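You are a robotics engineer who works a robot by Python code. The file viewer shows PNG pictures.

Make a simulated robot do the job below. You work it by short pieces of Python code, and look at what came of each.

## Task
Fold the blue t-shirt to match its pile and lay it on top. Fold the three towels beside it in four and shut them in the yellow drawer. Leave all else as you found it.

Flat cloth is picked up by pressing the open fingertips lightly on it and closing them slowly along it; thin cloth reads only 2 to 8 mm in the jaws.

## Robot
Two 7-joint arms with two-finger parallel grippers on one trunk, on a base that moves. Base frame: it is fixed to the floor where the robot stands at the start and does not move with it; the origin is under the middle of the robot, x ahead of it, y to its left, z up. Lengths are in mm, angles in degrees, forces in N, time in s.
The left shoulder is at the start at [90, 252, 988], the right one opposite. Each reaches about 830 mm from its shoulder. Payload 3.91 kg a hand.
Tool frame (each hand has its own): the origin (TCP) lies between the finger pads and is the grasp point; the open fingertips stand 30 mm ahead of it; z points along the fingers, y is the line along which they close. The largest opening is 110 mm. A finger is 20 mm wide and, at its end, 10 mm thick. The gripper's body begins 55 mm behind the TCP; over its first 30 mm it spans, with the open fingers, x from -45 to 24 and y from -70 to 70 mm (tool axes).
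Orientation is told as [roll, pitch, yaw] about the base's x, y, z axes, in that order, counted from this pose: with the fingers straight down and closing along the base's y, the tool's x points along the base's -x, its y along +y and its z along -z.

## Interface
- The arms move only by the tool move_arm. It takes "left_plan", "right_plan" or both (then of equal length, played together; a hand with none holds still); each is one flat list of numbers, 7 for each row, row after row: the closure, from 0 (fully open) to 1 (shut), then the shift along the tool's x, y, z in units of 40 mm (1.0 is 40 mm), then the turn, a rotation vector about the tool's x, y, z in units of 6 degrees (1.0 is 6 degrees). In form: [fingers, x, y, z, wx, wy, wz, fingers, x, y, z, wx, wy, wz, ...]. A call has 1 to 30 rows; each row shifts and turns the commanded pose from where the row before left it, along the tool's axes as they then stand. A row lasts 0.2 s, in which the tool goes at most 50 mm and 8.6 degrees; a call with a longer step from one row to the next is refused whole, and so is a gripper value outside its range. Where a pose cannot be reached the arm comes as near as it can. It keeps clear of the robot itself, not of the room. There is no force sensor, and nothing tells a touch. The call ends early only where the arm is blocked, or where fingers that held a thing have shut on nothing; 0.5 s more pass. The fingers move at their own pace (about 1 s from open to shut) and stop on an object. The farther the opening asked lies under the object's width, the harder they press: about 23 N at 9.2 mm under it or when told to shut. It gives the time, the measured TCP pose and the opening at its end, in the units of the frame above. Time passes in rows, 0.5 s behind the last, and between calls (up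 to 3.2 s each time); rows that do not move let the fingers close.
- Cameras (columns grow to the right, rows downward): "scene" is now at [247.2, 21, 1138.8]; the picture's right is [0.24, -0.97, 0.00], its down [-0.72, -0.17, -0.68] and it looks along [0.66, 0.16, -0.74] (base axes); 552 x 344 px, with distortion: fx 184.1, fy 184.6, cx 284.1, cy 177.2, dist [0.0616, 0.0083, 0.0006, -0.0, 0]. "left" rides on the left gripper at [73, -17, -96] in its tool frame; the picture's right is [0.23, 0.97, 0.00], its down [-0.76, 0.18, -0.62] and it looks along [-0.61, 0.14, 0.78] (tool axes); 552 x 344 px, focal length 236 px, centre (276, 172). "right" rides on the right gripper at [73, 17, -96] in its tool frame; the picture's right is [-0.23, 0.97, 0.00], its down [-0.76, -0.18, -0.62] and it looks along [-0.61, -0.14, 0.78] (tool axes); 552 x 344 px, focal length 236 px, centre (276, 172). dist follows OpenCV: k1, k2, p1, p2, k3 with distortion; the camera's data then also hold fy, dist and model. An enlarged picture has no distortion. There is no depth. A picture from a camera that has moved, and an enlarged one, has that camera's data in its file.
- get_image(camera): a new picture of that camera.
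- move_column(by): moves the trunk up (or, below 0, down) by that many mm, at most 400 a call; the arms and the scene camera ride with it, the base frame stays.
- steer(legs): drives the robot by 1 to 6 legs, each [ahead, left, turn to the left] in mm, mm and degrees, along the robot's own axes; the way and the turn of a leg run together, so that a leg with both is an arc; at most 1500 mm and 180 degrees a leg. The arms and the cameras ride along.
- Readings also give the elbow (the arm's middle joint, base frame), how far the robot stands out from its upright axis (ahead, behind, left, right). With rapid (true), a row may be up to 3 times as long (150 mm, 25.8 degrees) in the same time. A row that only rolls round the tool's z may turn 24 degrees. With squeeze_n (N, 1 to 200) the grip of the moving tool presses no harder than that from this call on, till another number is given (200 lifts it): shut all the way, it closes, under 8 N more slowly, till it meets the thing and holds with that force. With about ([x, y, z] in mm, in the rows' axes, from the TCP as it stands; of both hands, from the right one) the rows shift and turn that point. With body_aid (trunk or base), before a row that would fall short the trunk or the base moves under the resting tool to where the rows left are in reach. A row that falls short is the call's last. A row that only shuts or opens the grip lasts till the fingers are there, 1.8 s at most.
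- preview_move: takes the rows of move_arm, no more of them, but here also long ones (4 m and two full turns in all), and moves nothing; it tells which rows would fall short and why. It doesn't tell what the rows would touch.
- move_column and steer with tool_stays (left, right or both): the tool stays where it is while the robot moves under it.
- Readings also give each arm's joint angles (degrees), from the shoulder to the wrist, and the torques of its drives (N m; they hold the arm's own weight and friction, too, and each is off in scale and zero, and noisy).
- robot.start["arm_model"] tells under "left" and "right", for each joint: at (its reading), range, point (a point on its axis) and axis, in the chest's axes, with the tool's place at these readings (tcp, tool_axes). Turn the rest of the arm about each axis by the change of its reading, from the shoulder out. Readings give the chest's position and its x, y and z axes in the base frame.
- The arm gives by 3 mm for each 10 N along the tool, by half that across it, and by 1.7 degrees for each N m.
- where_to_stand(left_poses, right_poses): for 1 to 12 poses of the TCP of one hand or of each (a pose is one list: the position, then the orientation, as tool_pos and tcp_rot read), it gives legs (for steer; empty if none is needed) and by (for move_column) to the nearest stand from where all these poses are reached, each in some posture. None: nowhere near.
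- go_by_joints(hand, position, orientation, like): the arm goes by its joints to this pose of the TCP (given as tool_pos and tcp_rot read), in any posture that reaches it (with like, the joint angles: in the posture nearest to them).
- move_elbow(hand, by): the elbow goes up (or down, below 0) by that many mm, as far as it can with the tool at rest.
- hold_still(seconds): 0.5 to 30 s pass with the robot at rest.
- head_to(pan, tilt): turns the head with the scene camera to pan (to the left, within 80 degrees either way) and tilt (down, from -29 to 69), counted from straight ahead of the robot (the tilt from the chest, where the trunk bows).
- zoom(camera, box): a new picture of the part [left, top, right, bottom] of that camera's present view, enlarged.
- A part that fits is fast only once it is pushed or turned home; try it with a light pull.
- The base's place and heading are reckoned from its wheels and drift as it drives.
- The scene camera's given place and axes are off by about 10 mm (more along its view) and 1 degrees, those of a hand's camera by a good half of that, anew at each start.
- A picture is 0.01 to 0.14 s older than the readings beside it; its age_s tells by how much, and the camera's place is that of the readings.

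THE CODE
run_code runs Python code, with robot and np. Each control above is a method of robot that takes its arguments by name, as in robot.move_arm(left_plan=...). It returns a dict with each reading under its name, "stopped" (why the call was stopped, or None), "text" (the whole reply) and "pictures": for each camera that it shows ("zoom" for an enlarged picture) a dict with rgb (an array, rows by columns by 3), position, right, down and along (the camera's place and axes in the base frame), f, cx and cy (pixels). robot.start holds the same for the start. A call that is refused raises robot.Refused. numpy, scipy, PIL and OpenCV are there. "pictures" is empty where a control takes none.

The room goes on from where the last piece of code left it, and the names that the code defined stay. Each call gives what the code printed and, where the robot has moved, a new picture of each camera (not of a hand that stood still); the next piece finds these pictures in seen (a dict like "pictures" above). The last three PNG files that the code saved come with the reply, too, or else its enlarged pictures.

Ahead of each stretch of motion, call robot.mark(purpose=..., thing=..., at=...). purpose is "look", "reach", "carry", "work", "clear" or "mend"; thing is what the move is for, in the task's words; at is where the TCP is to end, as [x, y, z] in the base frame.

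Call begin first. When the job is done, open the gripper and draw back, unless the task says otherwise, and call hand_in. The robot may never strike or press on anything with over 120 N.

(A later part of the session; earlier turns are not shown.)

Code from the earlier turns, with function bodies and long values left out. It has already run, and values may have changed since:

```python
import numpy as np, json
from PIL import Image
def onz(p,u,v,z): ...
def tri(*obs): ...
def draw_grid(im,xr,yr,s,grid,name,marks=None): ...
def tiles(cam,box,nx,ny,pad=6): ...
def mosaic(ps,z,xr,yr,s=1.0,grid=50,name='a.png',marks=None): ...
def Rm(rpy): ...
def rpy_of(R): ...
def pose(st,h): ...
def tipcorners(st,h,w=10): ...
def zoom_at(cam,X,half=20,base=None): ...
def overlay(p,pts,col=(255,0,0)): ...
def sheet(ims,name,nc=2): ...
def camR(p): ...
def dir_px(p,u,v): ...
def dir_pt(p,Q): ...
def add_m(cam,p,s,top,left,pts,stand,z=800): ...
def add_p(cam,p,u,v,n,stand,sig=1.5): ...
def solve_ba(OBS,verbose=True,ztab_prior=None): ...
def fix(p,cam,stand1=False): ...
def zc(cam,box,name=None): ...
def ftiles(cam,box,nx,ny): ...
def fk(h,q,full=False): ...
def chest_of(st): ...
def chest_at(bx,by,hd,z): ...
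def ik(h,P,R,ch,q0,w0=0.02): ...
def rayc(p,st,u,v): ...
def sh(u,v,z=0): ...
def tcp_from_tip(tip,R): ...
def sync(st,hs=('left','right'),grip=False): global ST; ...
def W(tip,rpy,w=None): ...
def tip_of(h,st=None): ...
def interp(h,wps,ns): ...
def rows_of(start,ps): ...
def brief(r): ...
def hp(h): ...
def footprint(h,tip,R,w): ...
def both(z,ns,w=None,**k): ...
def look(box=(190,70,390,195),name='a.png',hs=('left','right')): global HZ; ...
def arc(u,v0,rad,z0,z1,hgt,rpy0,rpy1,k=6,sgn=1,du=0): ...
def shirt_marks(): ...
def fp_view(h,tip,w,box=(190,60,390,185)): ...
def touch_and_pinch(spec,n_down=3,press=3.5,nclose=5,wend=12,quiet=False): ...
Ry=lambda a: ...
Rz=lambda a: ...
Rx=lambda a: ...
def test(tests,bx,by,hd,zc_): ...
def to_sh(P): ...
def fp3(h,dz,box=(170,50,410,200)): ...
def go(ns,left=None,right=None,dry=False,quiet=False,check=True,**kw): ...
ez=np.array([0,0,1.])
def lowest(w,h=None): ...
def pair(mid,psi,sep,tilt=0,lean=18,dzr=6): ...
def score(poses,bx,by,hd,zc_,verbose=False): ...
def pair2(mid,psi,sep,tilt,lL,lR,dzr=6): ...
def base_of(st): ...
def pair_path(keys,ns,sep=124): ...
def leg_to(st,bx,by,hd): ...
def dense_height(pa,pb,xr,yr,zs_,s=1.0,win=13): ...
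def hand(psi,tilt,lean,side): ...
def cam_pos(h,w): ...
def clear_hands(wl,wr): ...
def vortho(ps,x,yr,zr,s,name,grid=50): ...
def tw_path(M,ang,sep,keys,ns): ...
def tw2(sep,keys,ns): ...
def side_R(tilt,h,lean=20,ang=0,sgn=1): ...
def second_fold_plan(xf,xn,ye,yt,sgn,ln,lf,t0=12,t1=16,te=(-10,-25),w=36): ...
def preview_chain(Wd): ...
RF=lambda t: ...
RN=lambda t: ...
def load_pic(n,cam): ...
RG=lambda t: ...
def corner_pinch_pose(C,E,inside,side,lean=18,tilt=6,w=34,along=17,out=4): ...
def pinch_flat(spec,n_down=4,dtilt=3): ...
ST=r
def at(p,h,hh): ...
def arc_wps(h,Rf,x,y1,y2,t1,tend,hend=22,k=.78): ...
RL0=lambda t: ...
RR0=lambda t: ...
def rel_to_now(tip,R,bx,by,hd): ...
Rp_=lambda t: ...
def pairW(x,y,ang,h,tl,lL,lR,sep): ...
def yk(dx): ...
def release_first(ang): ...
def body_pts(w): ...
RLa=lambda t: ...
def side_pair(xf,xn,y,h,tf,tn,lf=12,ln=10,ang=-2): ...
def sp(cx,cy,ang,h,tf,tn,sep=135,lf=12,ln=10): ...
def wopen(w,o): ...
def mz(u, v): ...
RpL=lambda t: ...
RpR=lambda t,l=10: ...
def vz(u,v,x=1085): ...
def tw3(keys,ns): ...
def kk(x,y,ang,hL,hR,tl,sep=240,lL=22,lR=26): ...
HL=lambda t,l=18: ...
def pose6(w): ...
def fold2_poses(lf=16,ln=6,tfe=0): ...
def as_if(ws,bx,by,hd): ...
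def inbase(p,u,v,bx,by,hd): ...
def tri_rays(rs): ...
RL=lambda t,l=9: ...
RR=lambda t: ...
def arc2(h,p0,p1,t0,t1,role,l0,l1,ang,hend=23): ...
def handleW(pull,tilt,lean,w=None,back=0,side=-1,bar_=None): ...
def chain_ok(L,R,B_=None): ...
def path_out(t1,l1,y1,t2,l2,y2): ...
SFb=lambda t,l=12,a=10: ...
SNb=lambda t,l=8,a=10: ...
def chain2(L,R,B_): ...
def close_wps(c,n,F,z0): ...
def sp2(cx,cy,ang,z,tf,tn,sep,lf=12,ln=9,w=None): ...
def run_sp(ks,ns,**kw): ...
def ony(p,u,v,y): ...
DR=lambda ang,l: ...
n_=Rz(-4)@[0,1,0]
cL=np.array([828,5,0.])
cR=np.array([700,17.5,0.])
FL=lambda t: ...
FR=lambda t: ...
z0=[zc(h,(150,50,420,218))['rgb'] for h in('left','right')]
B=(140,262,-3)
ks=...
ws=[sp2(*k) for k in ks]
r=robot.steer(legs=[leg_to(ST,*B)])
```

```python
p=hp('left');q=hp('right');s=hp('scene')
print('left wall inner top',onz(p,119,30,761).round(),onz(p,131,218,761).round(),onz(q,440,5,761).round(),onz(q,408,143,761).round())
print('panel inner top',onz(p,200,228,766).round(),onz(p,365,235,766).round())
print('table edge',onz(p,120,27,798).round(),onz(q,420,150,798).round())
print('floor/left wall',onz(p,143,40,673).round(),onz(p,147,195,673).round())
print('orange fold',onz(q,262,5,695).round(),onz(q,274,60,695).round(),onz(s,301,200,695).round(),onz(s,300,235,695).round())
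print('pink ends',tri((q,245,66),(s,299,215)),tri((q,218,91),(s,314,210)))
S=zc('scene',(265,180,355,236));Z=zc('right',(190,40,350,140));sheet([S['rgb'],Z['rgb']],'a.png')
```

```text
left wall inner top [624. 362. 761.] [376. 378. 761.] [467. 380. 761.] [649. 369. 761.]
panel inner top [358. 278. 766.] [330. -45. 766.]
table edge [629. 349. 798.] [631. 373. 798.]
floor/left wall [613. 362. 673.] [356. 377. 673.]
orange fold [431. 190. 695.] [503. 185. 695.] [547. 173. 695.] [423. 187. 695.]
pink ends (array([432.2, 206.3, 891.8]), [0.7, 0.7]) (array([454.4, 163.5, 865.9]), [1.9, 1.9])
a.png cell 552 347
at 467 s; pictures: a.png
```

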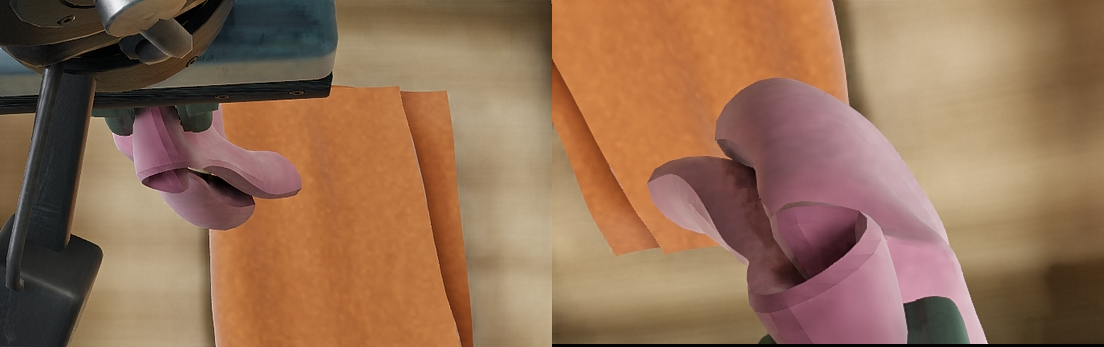

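```python
ks=[(492,228,-3,915,16,14,128,13,7),(474,226,-3,850,22,20,128,13,6),(474,228,-3,786,24,22,128,13,6),(474,261,-3,770,19,18,128,13,6),(475,285,-3,741,10,10,128,12,6),(475,295,-3,704,1,2,128,10,6)]
ws=[sp2(*k) for k in ks]
print([(lowest(w[0])[1],lowest(w[1])[1]) for w in ws[3:]])
r=run_sp(ks,[2,2,3,2,2,3])
look((100,0,480,237),'a.png')
```

```text
[(array([480., 351., 816.]), array([382., 360., 833.])), (array([482., 367., 802.]), array([383., 375., 817.])), (array([484., 366., 779.]), array([382., 375., 791.]))]
t=469.8 stopped=None
 left: tip [537.8 292.5 703.6] err [-1.1  0.8 -0.4] rot [1.3, 10.0, 177.4] w 12.0 elb [501.1, 581.0, 1045.1] q [  91   19 -111  103 -129   68   97] tq [17.57, -0.33, 4.81, 1.13, -0.59, 0.05, 0.0]
 right: tip [411.9 300.7 711.2] err [0.8 0.3 0.2] rot [-2.6, -6.1, -2.7] w 14.2 elb [483.1, 41.2, 1044.2] q [  92   -3 -118  104 -123   76  -62] tq [9.73, -3.31, 6.99, 3.6, 0.32, -0.42, 0.04] 
 chest [170.7, 262.8, 1183.4]
a.png cell 552 344
at 470 s; pictures: scene, right, left, a.png
```

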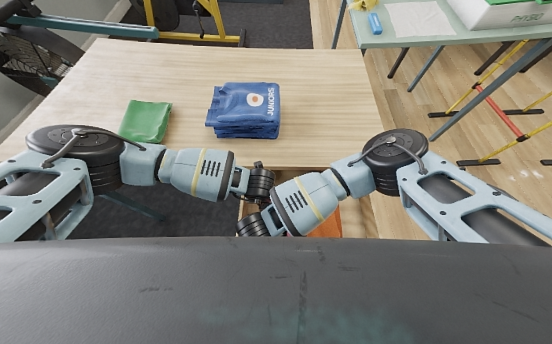

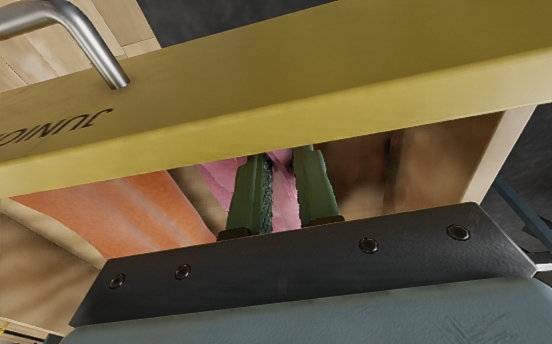

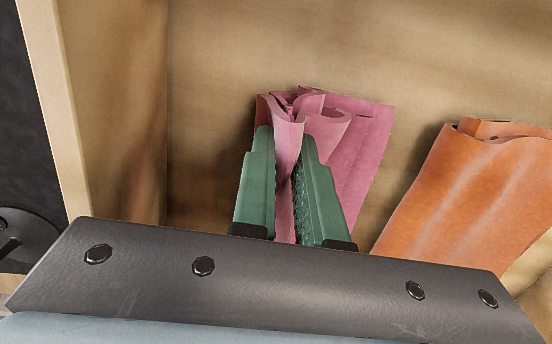

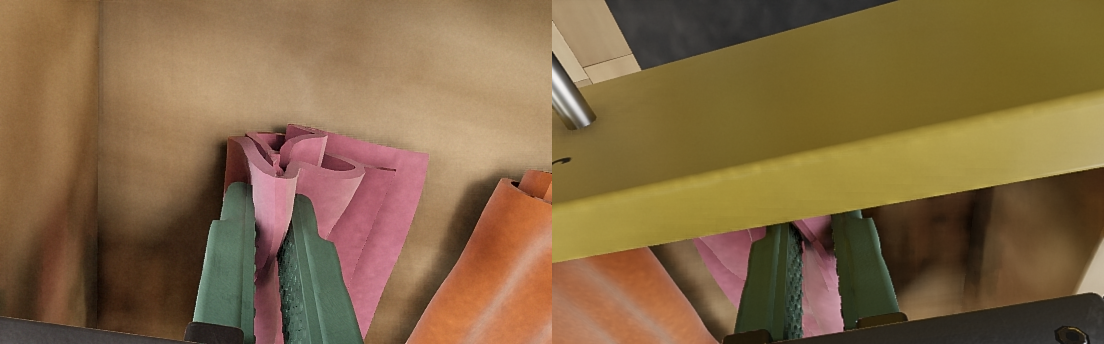

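```python
Z=zc('left',(235,70,405,176));Image.fromarray(Z['rgb']).resize((1104,688),Image.LANCZOS).save('a.png')
p=hp('left');print([onz(p,*uv,z).round() for uv,z in(((394,106),682),((374,117),686),((352,115),700),((300,86),680),((257,95),680))])
```

```text
[array([565., 222., 682.]), array([557., 235., 686.]), array([560., 256., 700.]), array([567., 286., 680.]), array([558., 311., 680.])]
at 470 s; pictures: a.png
```

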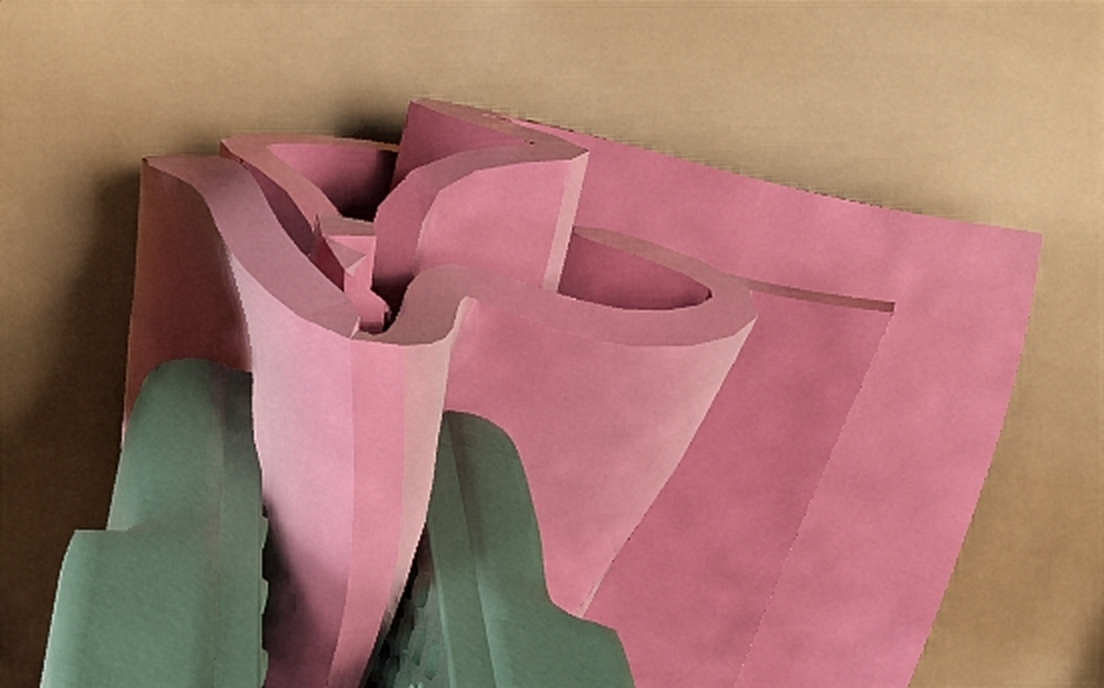

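```python
robot.mark(purpose='mend',thing='pink towel',at=[538,300,735])
ks=[(475,280,-3,765,6,6,128,11,6),(475,235,-3,803,12,10,128,12,6),(475,203,-3,800,14,12,128,12,6),(475,204,-3,786,14,12,128,12,6),(475,238,-3,779,14,12,128,12,6),(475,272,-3,756,11,10,128,12,6),(475,296,-3,727,6,5,128,11,6),(475,304,-3,704,1,2,128,10,6)]
ws=[sp2(*k) for k in ks]
print([(lowest(w[0])[1],lowest(w[1])[1]) for w in ws[5:]])
r=run_sp(ks,[2,2,2,2,2,2,2,2])
Z=zc('left',(200,50,480,225));Z2=zc('right',(100,100,380,275));sheet([Z['rgb'],Z2['rgb']],'a.png')
```

```text
[(array([482., 355., 815.]), array([383., 362., 832.])), (array([483., 373., 794.]), array([382., 380., 810.])), (array([484., 375., 779.]), array([382., 384., 791.]))]
t=473.5 stopped=None
 left: tip [537.4 301.2 704. ] err [-1.5  0.5 -0. ] rot [1.1, 10.0, 177.1] w 11.5 elb [500.9, 588.1, 1048.0] q [  91   20 -112  104 -129   68   97] tq [17.95, -0.29, 4.66, 1.8, -0.42, 0.18, 0.03]
 right: tip [411.6 309.5 711.2] err [0.5 0.1 0.2] rot [-2.6, -6.1, -2.8] w 14.2 elb [481.0, 48.1, 1042.1] q [  91   -5 -118  102 -122   76  -62] tq [10.11, -3.56, 6.45, 2.92, 0.17, -0.32, 0.17] 
 chest [170.6, 262.8, 1183.6]
a.png cell 552 344
at 474 s; pictures: scene, right, left, a.png
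```

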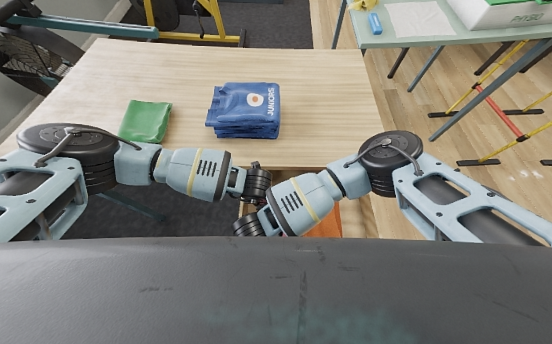

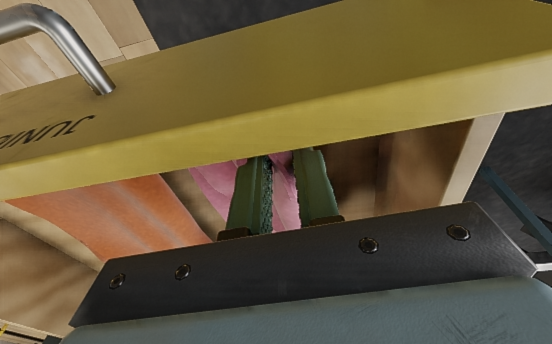

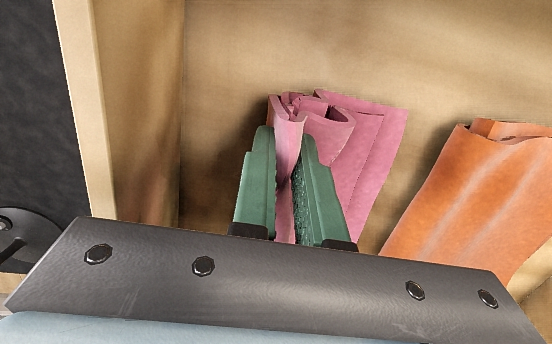

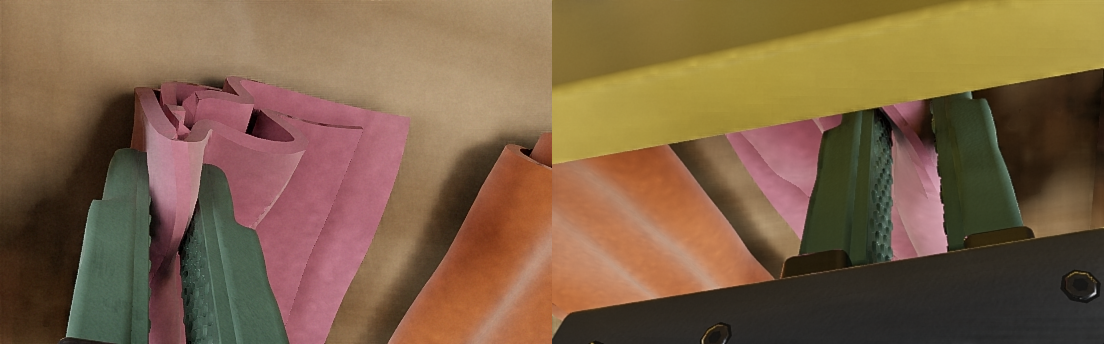

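```python
robot.mark(purpose='clear',thing='pink towel',at=[545,300,860])
ks3=[(475,321,-3,704,0,0,128,10,6,48),(475,322,-3,735,0,0,128,10,6,48),(485,290,-3,825,0,0,128,12,6,50)]
r=run_sp(ks3,[4,2,3])
look((100,0,480,237),'a.png')
```

```text
t=476.2 stopped=None
 left: tip [548.3 286.8 825.2] err [-0.6  0.1  0.2] rot [-0.2, 11.9, 176.9] w 51.0 elb [521.1, 588.1, 1111.9] q [ 103   21 -104  114 -118   80   98] tq [16.59, -0.69, 4.83, 1.48, -0.16, -0.01, 0.04]
 right: tip [421.1 295.6 832.6] err [-0.   0.2  0.6] rot [-0.1, -5.9, -3.1] w 50.5 elb [505.1, 14.0, 1110.1] q [ 103    2 -106  118 -112   84  -60] tq [12.42, -2.33, 6.65, 1.09, -0.15, -0.01, 0.11] 
 chest [170.8, 262.5, 1183.2]
a.png cell 552 344
at 476 s; pictures: scene, right, left, a.png
```

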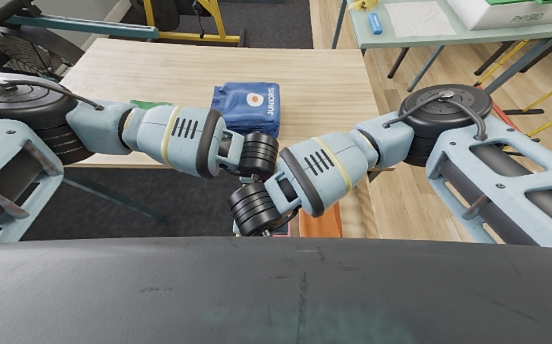

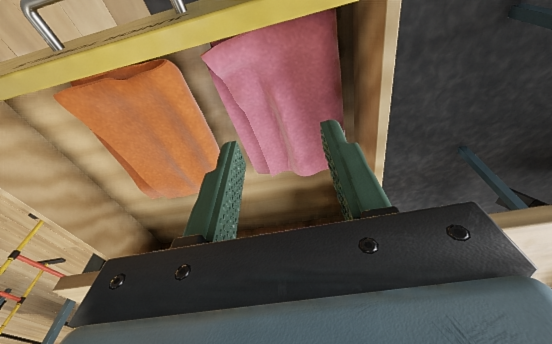

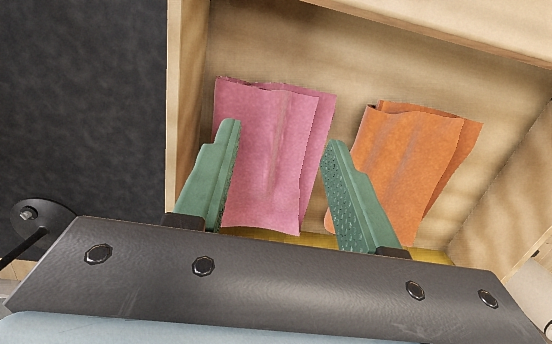

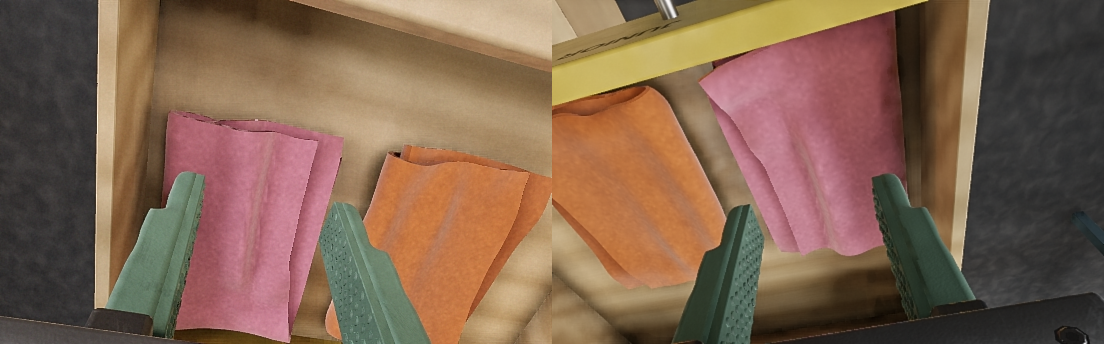

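```python
Z1=zc('left',(205,60,345,147));Z2=zc('left',(350,80,490,167));Z3=zc('right',(190,0,370,190));Z4=zc('right',(40,45,240,205))
sheet([Z1['rgb'],Z2['rgb'],Z3['rgb'],Z4['rgb']],'a.png')
TL=ftiles('left',(150,40,520,260),3,2);mosaic(TL,690,(330,640),(-60,400),2.0,50,'b.png')
```

```text
a.png cell 552 344
at 476 s; pictures: a.png, b.png
```

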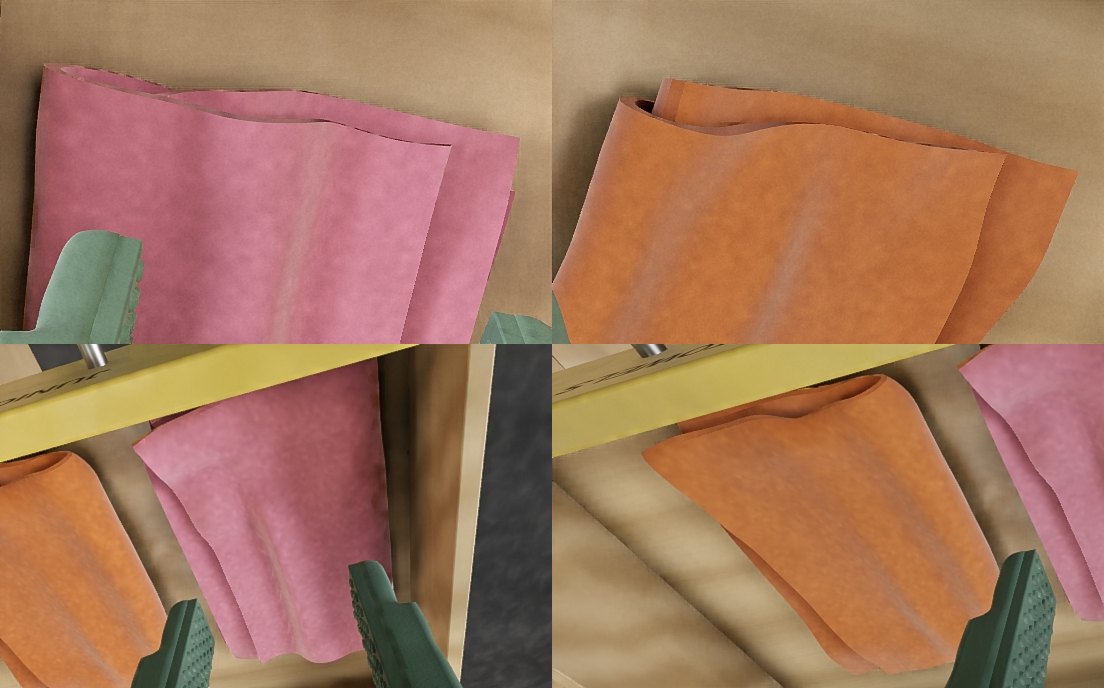

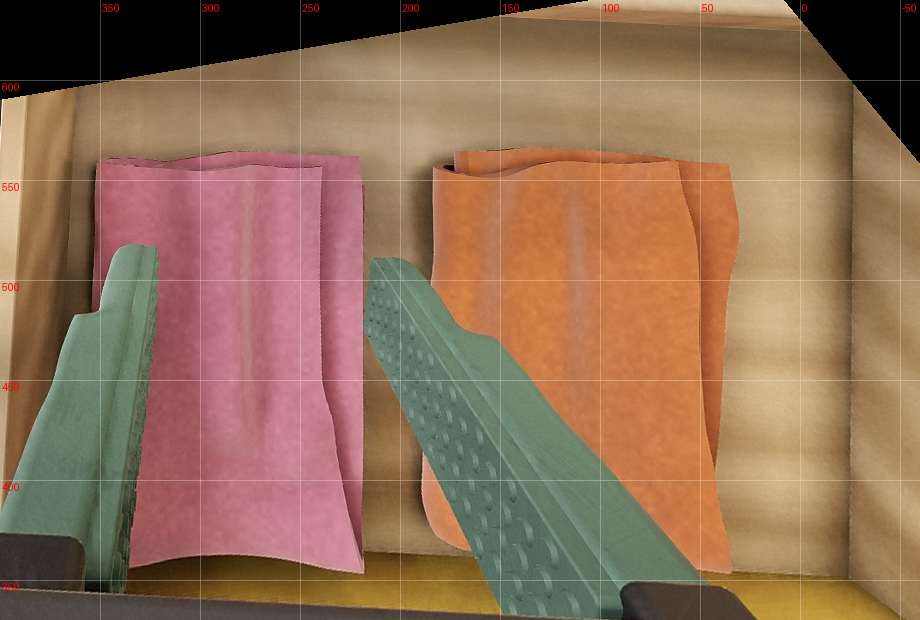

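```python
print('orange far open corner',tri((Z2,453,155),(Z4,334,329)),'3rd layer',tri((Z2,524,171),(Z4,300,330)))
p=hp('left');q=hp('right')
print('orange near open corner',tri((p,414,256),(q,54,96)),'pink near open',tri((p,299,237),(q,201,57)),'pink far open',tri((Z1,451,146),(Z3,262,318)))
robot.mark(purpose='reach',thing='green towel',at=[895,785,835])
r=robot.steer(legs=[leg_to(ST,268,805,-1)]);sync(r);print(r['stopped'],r['robot x, y, heading']);brief(r)
T=ftiles('scene',(230,90,380,200),2,2)
mosaic(T,814,(620,1000),(560,920),2.0,50,'a.png')
```

```text
orange far open corner (array([561.4,  75.4, 706.5]), [0.7, 0.7]) 3rd layer (array([559.5,  46.1, 701.1]), [1.1, 1.1])
orange near open corner (array([376.3,  70.5, 727. ]), [7.4, 7.4]) pink near open (array([384.9, 232.4, 725.1]), [3.0, 3.0]) pink far open (array([560.1, 246.6, 711.9]), [2.1, 2.1])
None [271.3, 803.7, -1.6]
t=481.4 stopped=None
 left: tip [680.3 838.3 824.6] err [0. 0. 0.] rot [-0.2, 11.9, 178.4] w 51.0 elb [644.9, 1139.0, 1112.1] q [ 103   21 -104  114 -118   80   98] tq [17.11, -1.12, 4.94, 1.4, -0.1, 0.05, 0.06]
 right: tip [553.1 843.7 832.3] err [0. 0. 0.] rot [-0.1, -5.9, -1.6] w 50.5 elb [643.9, 564.0, 1110.1] q [ 103    2 -106  118 -112   84  -60] tq [12.93, -1.69, 6.57, 1.68, -0.25, 0.03, 0.15] 
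 chest [303.8, 804.4, 1183.4]
at 481 s; pictures: scene, right, left, a.png
```

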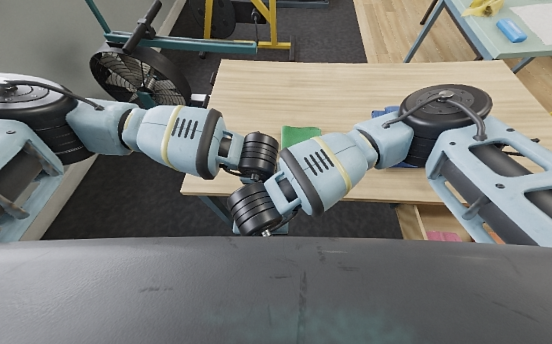

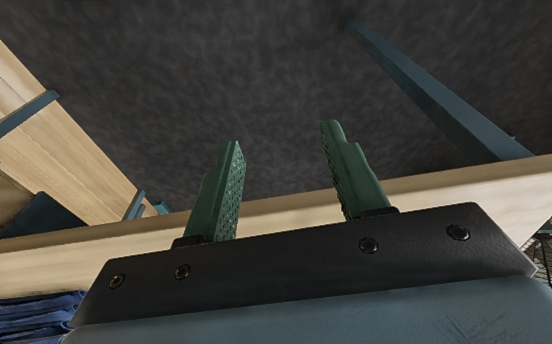

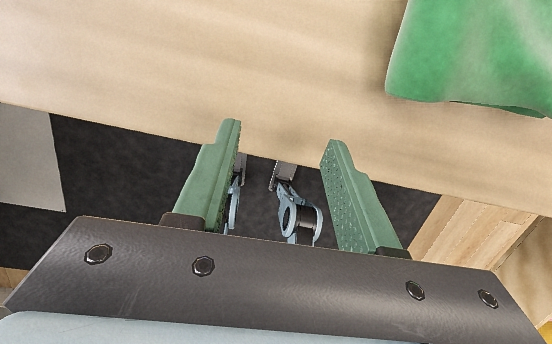

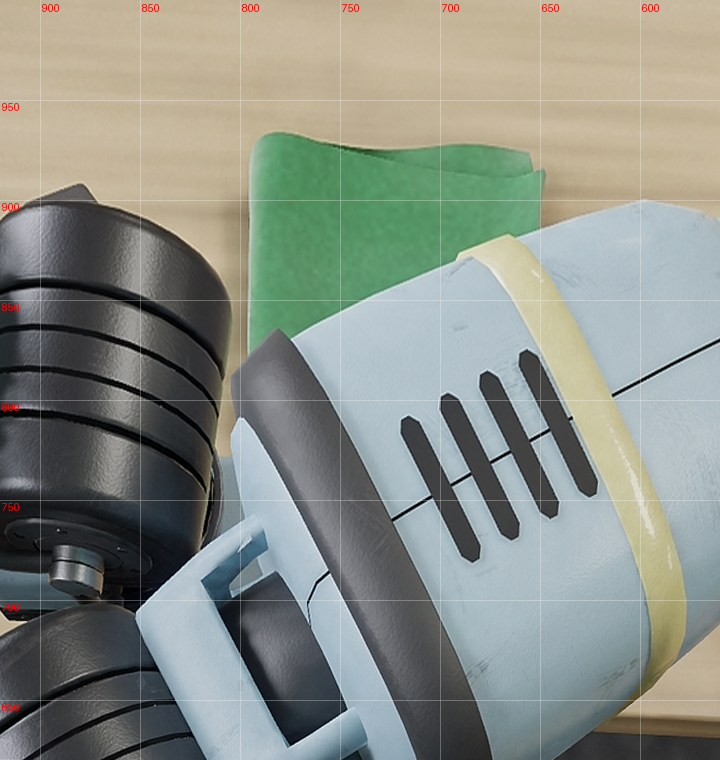

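```python
FL=lambda t:side_R(t,'far',11,0);FR=lambda t:side_R(t,'near',9,5)
r=go([3,5],left=[W([750,815,870],FL(4),54),W([890,772,866],FL(10),56)],right=[W([622,815,876],FR(4),54),W([758,765,872],FR(10),56)])
sheet([fp3('left',60,(130,0,450,200)),fp3('right',60,(130,0,450,200))],'a.png')
```

```text
t=483.4 stopped=None
 left: tip [889.4 771.2 865.9] err [-0.6 -0.8 -0.1] rot [10.2, 10.5, -178.0] w 54.0 elb [658.2, 1048.0, 1119.1] q [ 103    5  -92   60 -101   69   59] tq [23.29, -0.53, 4.4, 0.52, -0.07, -0.26, 0.06]
 right: tip [758.2 764.1 871.5] err [ 0.2 -0.9 -0.5] rot [-10.0, -8.9, 6.6] w 56.5 elb [648.0, 507.9, 1161.9] q [ 112   11 -104   94 -103   83 -102] tq [16.98, -0.01, 8.06, 0.12, -0.33, -0.09, 0.08] 
 chest [304.1, 803.7, 1182.3]
a.png cell 552 344
at 483 s; pictures: scene, right, left, a.png
```

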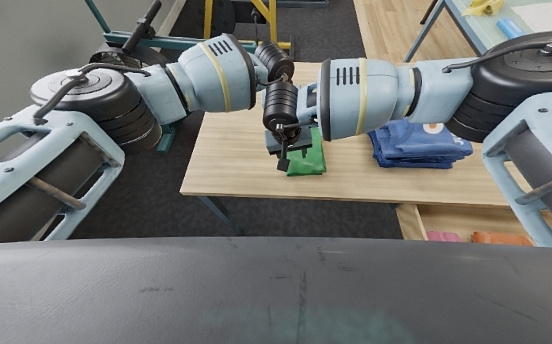

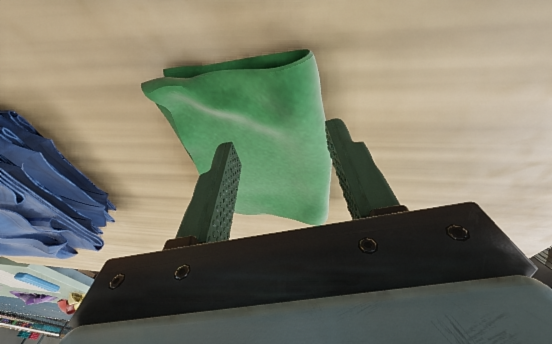

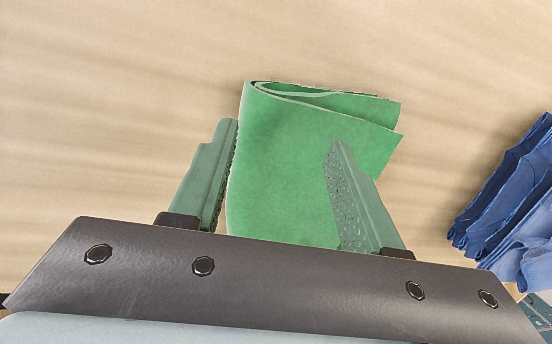

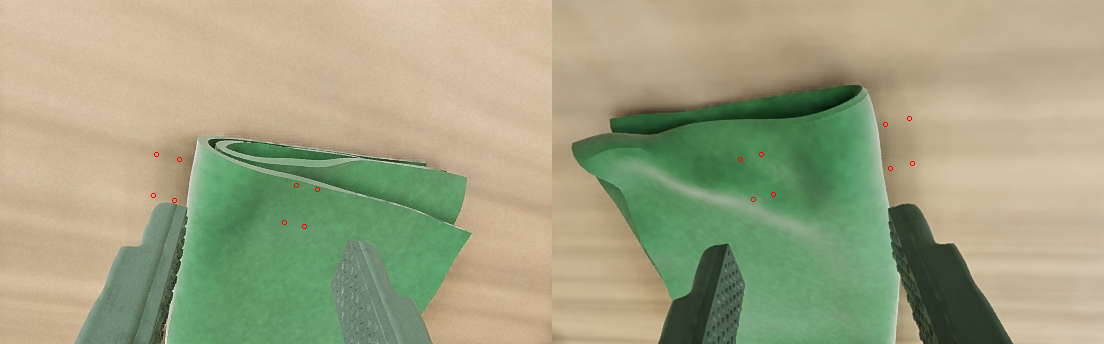

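```python
nL=Rz(0)@[0,1,0];nR=Rz(5)@[0,1,0]
cL=np.array([886,768,0.]);cR=np.array([756,764.5,0.])
r=go([3,1,1],left=[W(cL+ez*820,FL(10.5),56),W(cL+ez*809,FL(10.5)),W(cL+ez*801,FL(10.5))],right=[W(cR+ez*826,FR(10.5),56),W(cR+ez*815,FR(10.5)),W(cR+ez*807.5,FR(10.5))],quiet=True)
e={h:(tip_of(h,r)-tip_of(h))[2].round(1) for h in('left','right')};print(e)
z0=[zc(h,(150,50,420,218))['rgb'] for h in('left','right')]
if min(e.values())>=2.3:
    r=go([1,2,2,2,1,1],left=close_wps(cL,nL,FL,801),right=close_wps(cR,nR,FR,807))
sheet(z0+[zc(h,(150,50,420,218))['rgb'] for h in('left','right')],'a.png')
```

```text
{'left': np.float64(3.1), 'right': np.float64(4.0)}
t=487.3 stopped=None
 left: tip [885.9 750.3 805.9] err [-0.1  1.3  5.4] rot [22.7, 10.2, -175.9] w 12.2 elb [644.9, 1058.0, 1068.9] q [  94    7  -89   58 -101   55   54] tq [16.87, -2.54, 2.43, 1.03, 0.08, 0.01, 0.05]
 right: tip [757.7 748.3 811.9] err [0.  2.8 5.4] rot [-22.2, -8.7, 8.7] w 14.5 elb [648.0, 549.0, 1132.0] q [ 107    4 -112   86 -108   87 -102] tq [12.09, 0.56, 3.73, -0.81, 0.31, 0.17, 0.08] 
 chest [302.6, 804.5, 1182.5]
a.png cell 552 344
at 487 s; pictures: scene, right, left, a.png
```

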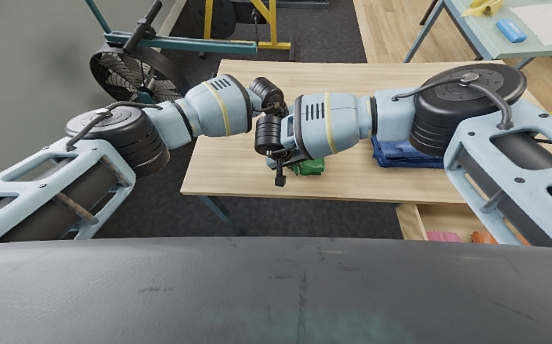

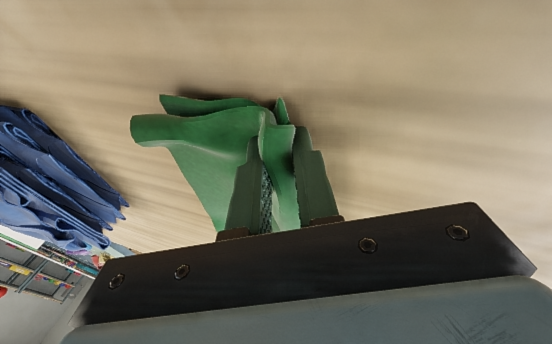

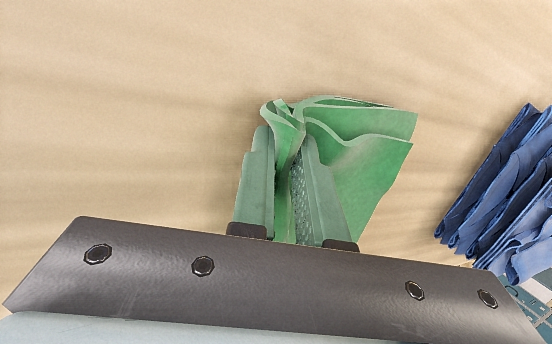

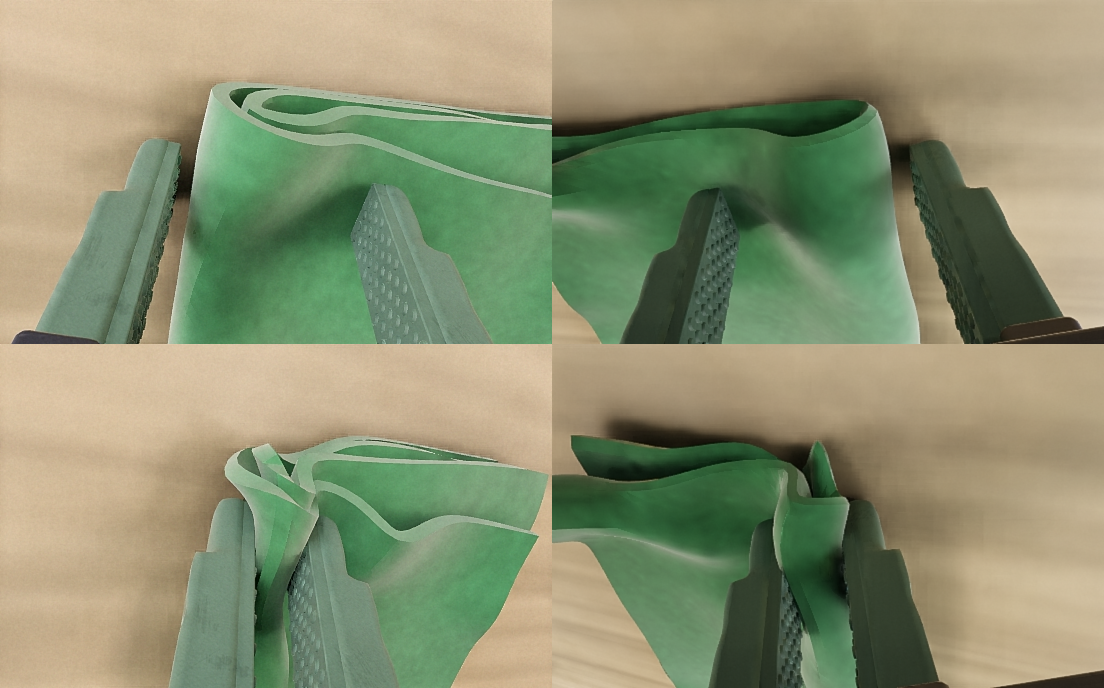

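```python
robot.mark(purpose='carry',thing='green towel',at=[538,140,760])
r=run_sp([(821,742,1,860,18,16,129,11,9),(800,750,0,945,10,8,130,12,9),(665,760,-1.6,950,10,8,130,12,8)],[3,3,4])
z0=[zc(h,(130,0,450,200))['rgb'] for h in('left','right')];sheet(z0,'a.png')
```

```text
t=490.5 stopped=None
 left: tip [729.9 758.5 950.1] err [-0.   0.3  0.1] rot [10.2, 11.7, -179.4] w 9.8 elb [658.0, 1104.0, 1169.0] q [ 112   15  -91  104 -103   79   91] tq [18.71, -0.31, 5.59, -0.27, -0.16, -0.05, -0.04]
 right: tip [599.9 764.3 957. ] err [-0.2  0.4 -0. ] rot [-8.1, -7.9, -0.3] w 11.8 elb [643.9, 497.9, 1211.0] q [119  13 -96 124 -92  93 -69] tq [13.9, -0.56, 7.43, -1.29, -0.12, 0.09, 0.15] 
 chest [303.5, 804.1, 1184.0]
a.png cell 552 344
at 492 s; pictures: scene, right, left, a.png
```

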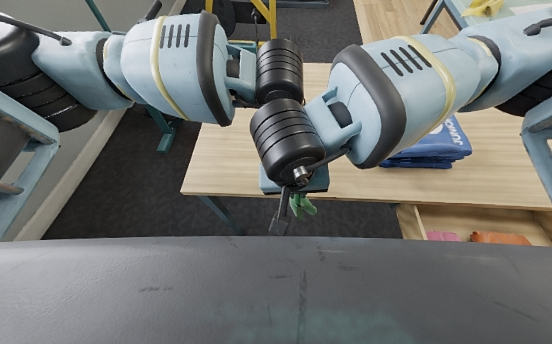

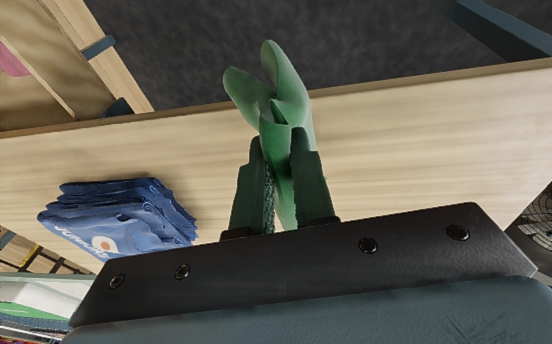

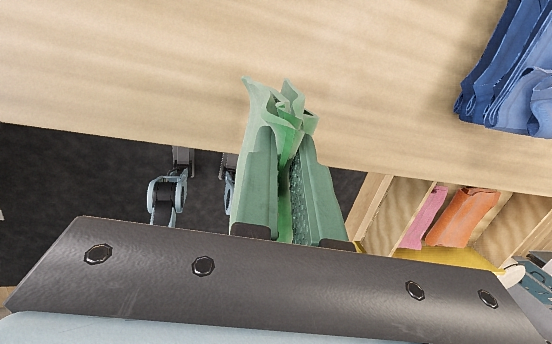

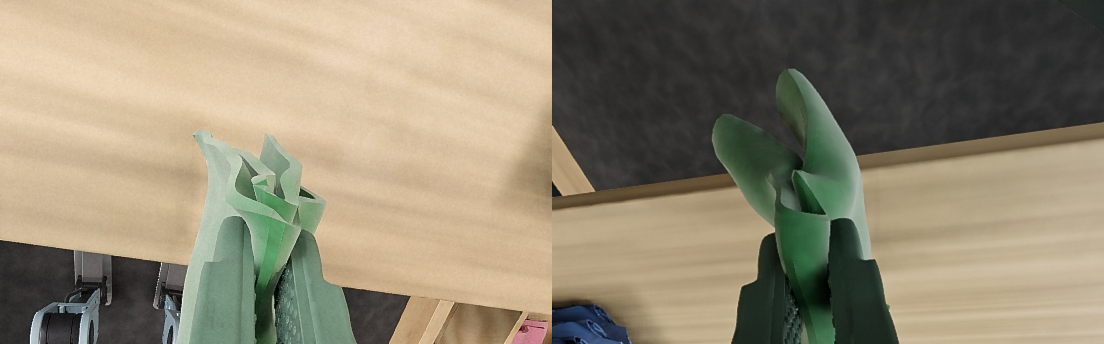

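```python
r=robot.steer(legs=[leg_to(ST,135,115,-3)]);sync(r);print(r['stopped'],r['robot x, y, heading']);brief(r)
TL=ftiles('left',(60,0,520,260),3,2);mosaic(TL,700,(320,660),(-80,420),1.8,50,'a.png')
TR=ftiles('right',(60,0,500,200),3,2);mosaic(TR,700,(320,660),(-80,420),1.8,50,'b.png')
```

```text
None [143.7, 117.3, -3.3]
t=498.3 stopped=None
 left: tip [600.9  59.9 949.9] err [0. 0. 0.] rot [10.2, 11.7, 178.8] w 9.8 elb [540.0, 407.0, 1168.8] q [ 112   15  -91  104 -103   79   91] tq [18.61, -0.15, 5.71, 0.15, -0.17, -0.15, -0.06]
 right: tip [471.1  69.8 957.1] err [0. 0. 0.] rot [-8.1, -7.9, -2.1] w 11.8 elb [506.0, -198.0, 1211.1] q [119  13 -96 124 -92  93 -69] tq [13.88, -0.36, 7.4, -0.92, -0.13, 0.13, 0.15] 
 chest [176.3, 119.3, 1184.0]
at 500 s; pictures: scene, right, left, a.png, b.png
```

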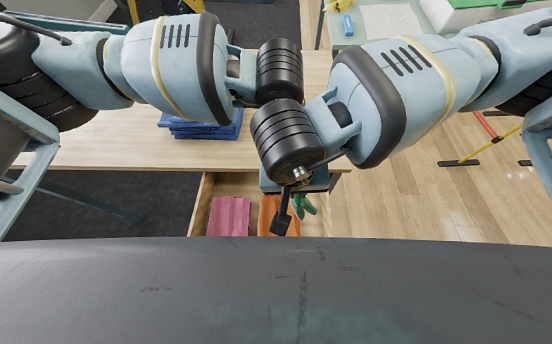

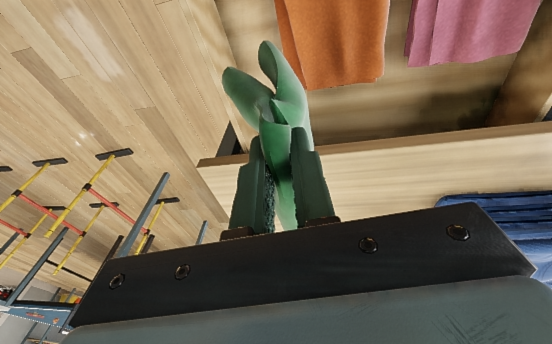

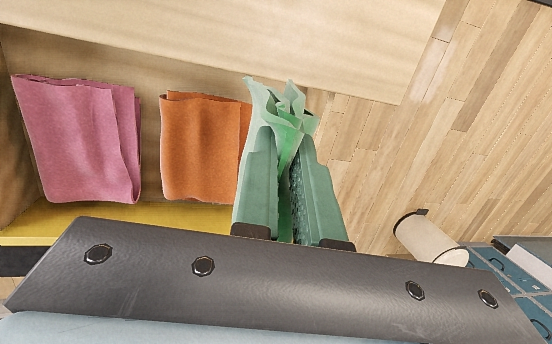

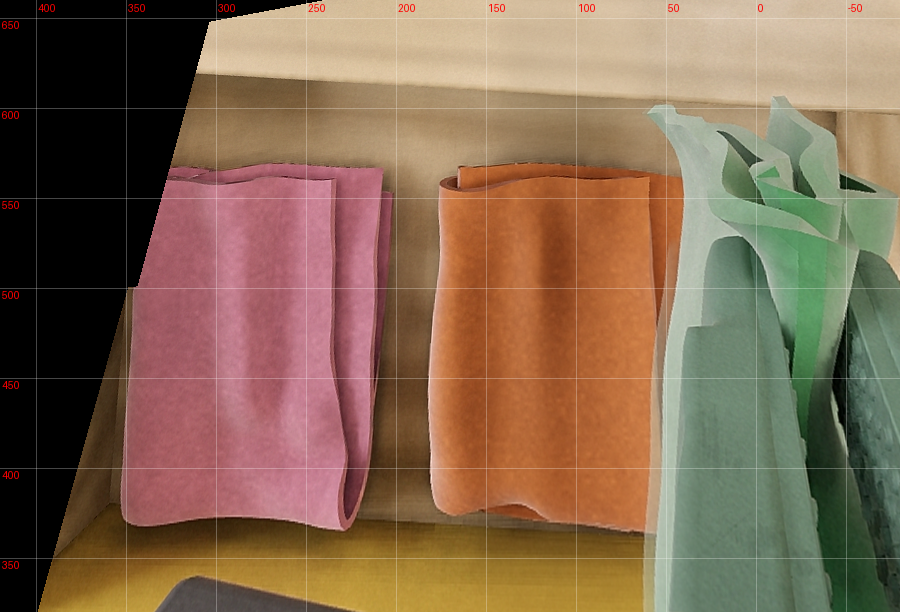

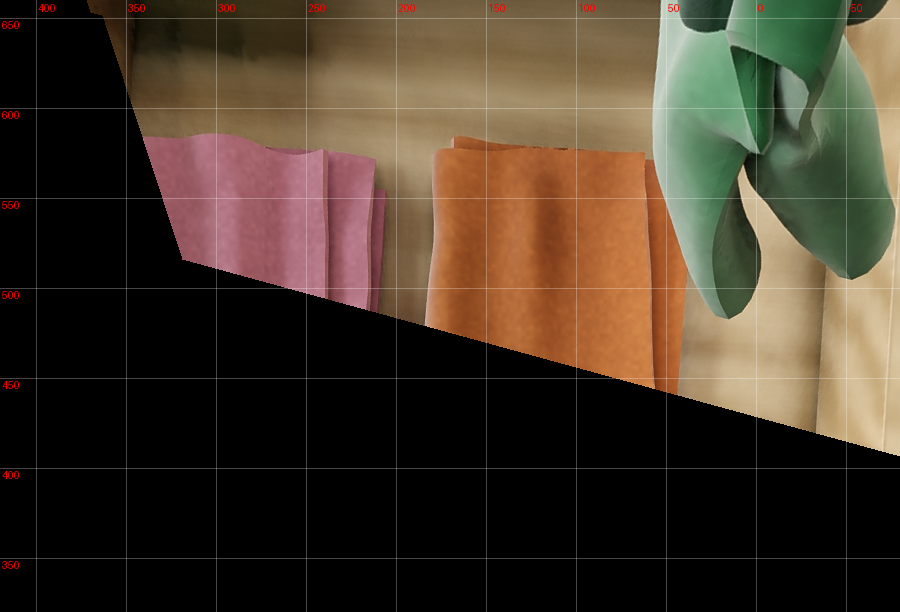

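```python
ks=[(495,70,-3,925,16,14,130,13,7),(473,74,-3,870,24,20,130,14,6),(472,78,-3,816,27,23,130,14,6),(472,106,-3,803,28,23,130,14,6),(472,134,-3,776,28,21,130,14,6),(472,150,-3,745,27,19,130,14,6),(472,154,-3,728,26,18,130,14,6)]
r=run_sp(ks,[2,2,2,2,2,2,2])
Z=zc('left',(150,30,480,236));Z2=zc('right',(80,40,410,246));sheet([Z['rgb'],Z2['rgb']],'a.png')
```

```text
t=502.8 stopped=None
 left: tip [536.7 150.  728. ] err [-0.3 -0.6  0. ] rot [27.0, 12.6, -176.9] w 10.0 elb [463.1, 532.8, 1034.1] q [  84   37 -106  114 -144   46   99] tq [15.12, 1.17, 4.55, 3.7, -0.14, -0.25, 0.1]
 right: tip [407.1 158.8 734.6] err [ 0.  -0.6 -0.4] rot [-18.0, -5.6, -1.2] w 11.8 elb [479.1, -43.9, 1059.0] q [  93  -14 -118   95 -109   88  -64] tq [10.67, -4.61, 7.26, 1.39, -0.02, 0.04, 0.11] 
 chest [175.8, 118.3, 1184.2]
a.png cell 552 344
at 503 s; pictures: scene, right, left, a.png
```

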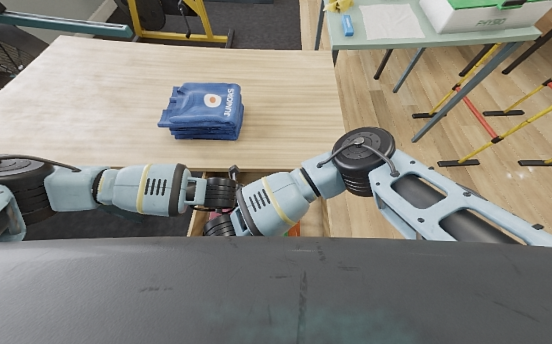

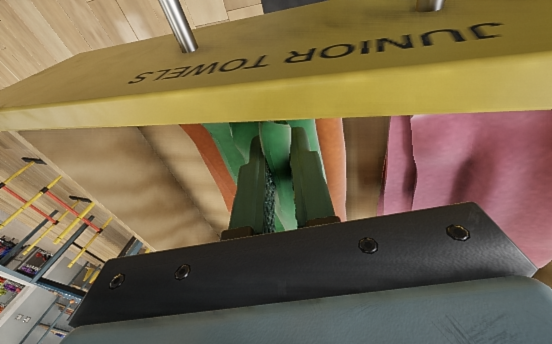

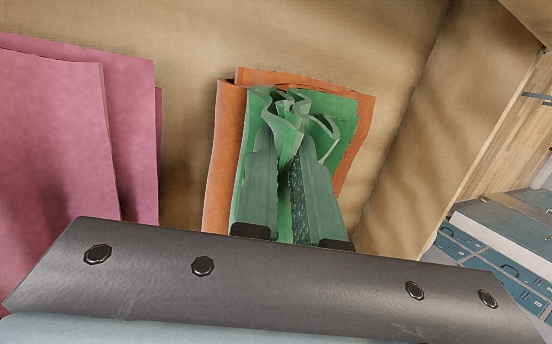

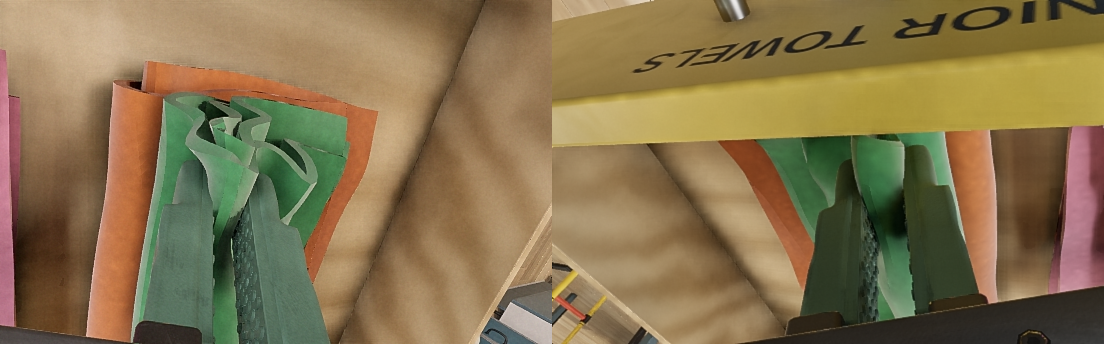

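```python
Z=zc('left',(225,65,385,165));Image.fromarray(Z['rgb']).resize((1104,688),Image.LANCZOS).save('a.png')
p=hp('left');print([onz(p,*uv,z).round() for uv,z in(((358,100),708),((375,97),698),((340,135),725),((248,90),708),((217,80),700))])
```

```text
[array([561.,  76., 708.]), array([563.,  45., 698.]), array([540., 102., 725.]), array([562., 167., 708.]), array([564., 183., 700.])]
at 503 s; pictures: a.png
```

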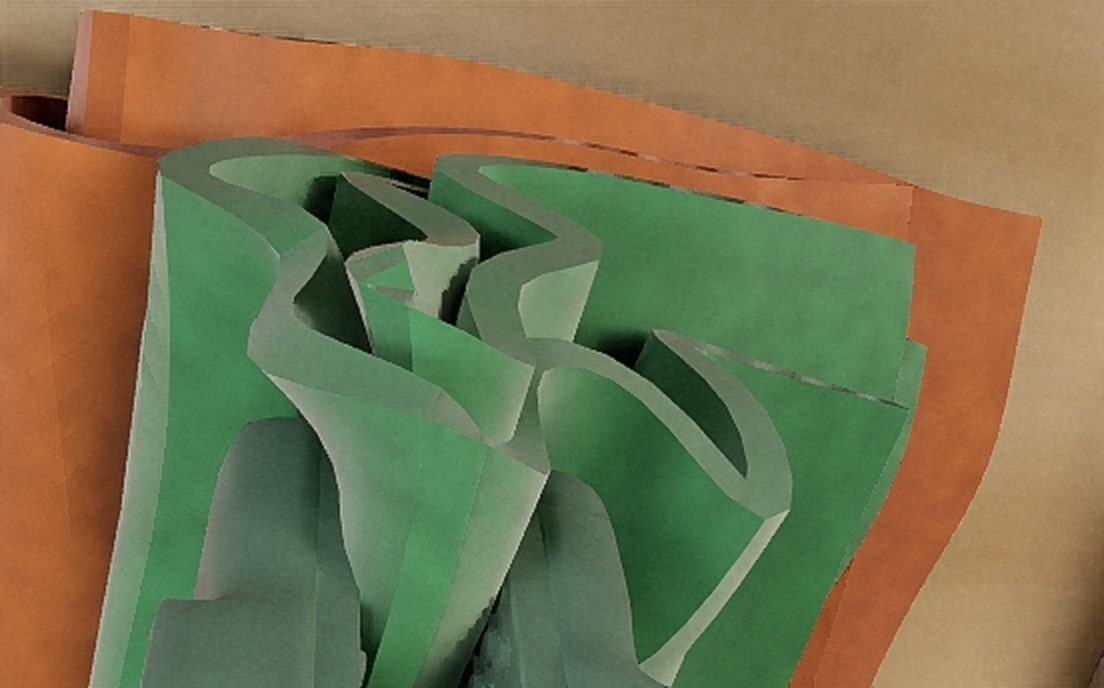

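```python
robot.mark(purpose='clear',thing='green towel',at=[545,180,880])
ks3=[(472,178,-3,727,24,14,130,14,6),(472,199,-3,727,14,5,130,14,6,56),(473,203,-3,755,9,2,130,14,6,56),(485,175,-3,850,3,0,130,13,6,56)]
r=run_sp(ks3,[2,4,2,3])
look((100,0,480,237),'a.png')
```

```text
t=506.1 stopped=None
 left: tip [549.6 170.7 849.8] err [-0.3 -0.9 -0.2] rot [3.1, 13.0, 177.8] w 56.5 elb [516.0, 487.1, 1122.1] q [ 104   29 -102  122 -119   79   98] tq [15.91, 0.23, 4.85, 1.4, -0.15, -0.03, 0.04]
 right: tip [420.6 179.3 856.1] err [ 0.5 -1.1 -0.9] rot [-0.2, -6.2, -2.8] w 55.8 elb [509.1, -102.9, 1122.9] q [ 104   -4 -103  115 -108   86  -60] tq [11.8, -0.92, 7.27, 0.49, -0.15, -0.1, 0.03] 
 chest [176.0, 118.4, 1183.8]
a.png cell 552 344
at 506 s; pictures: scene, right, left, a.png
```

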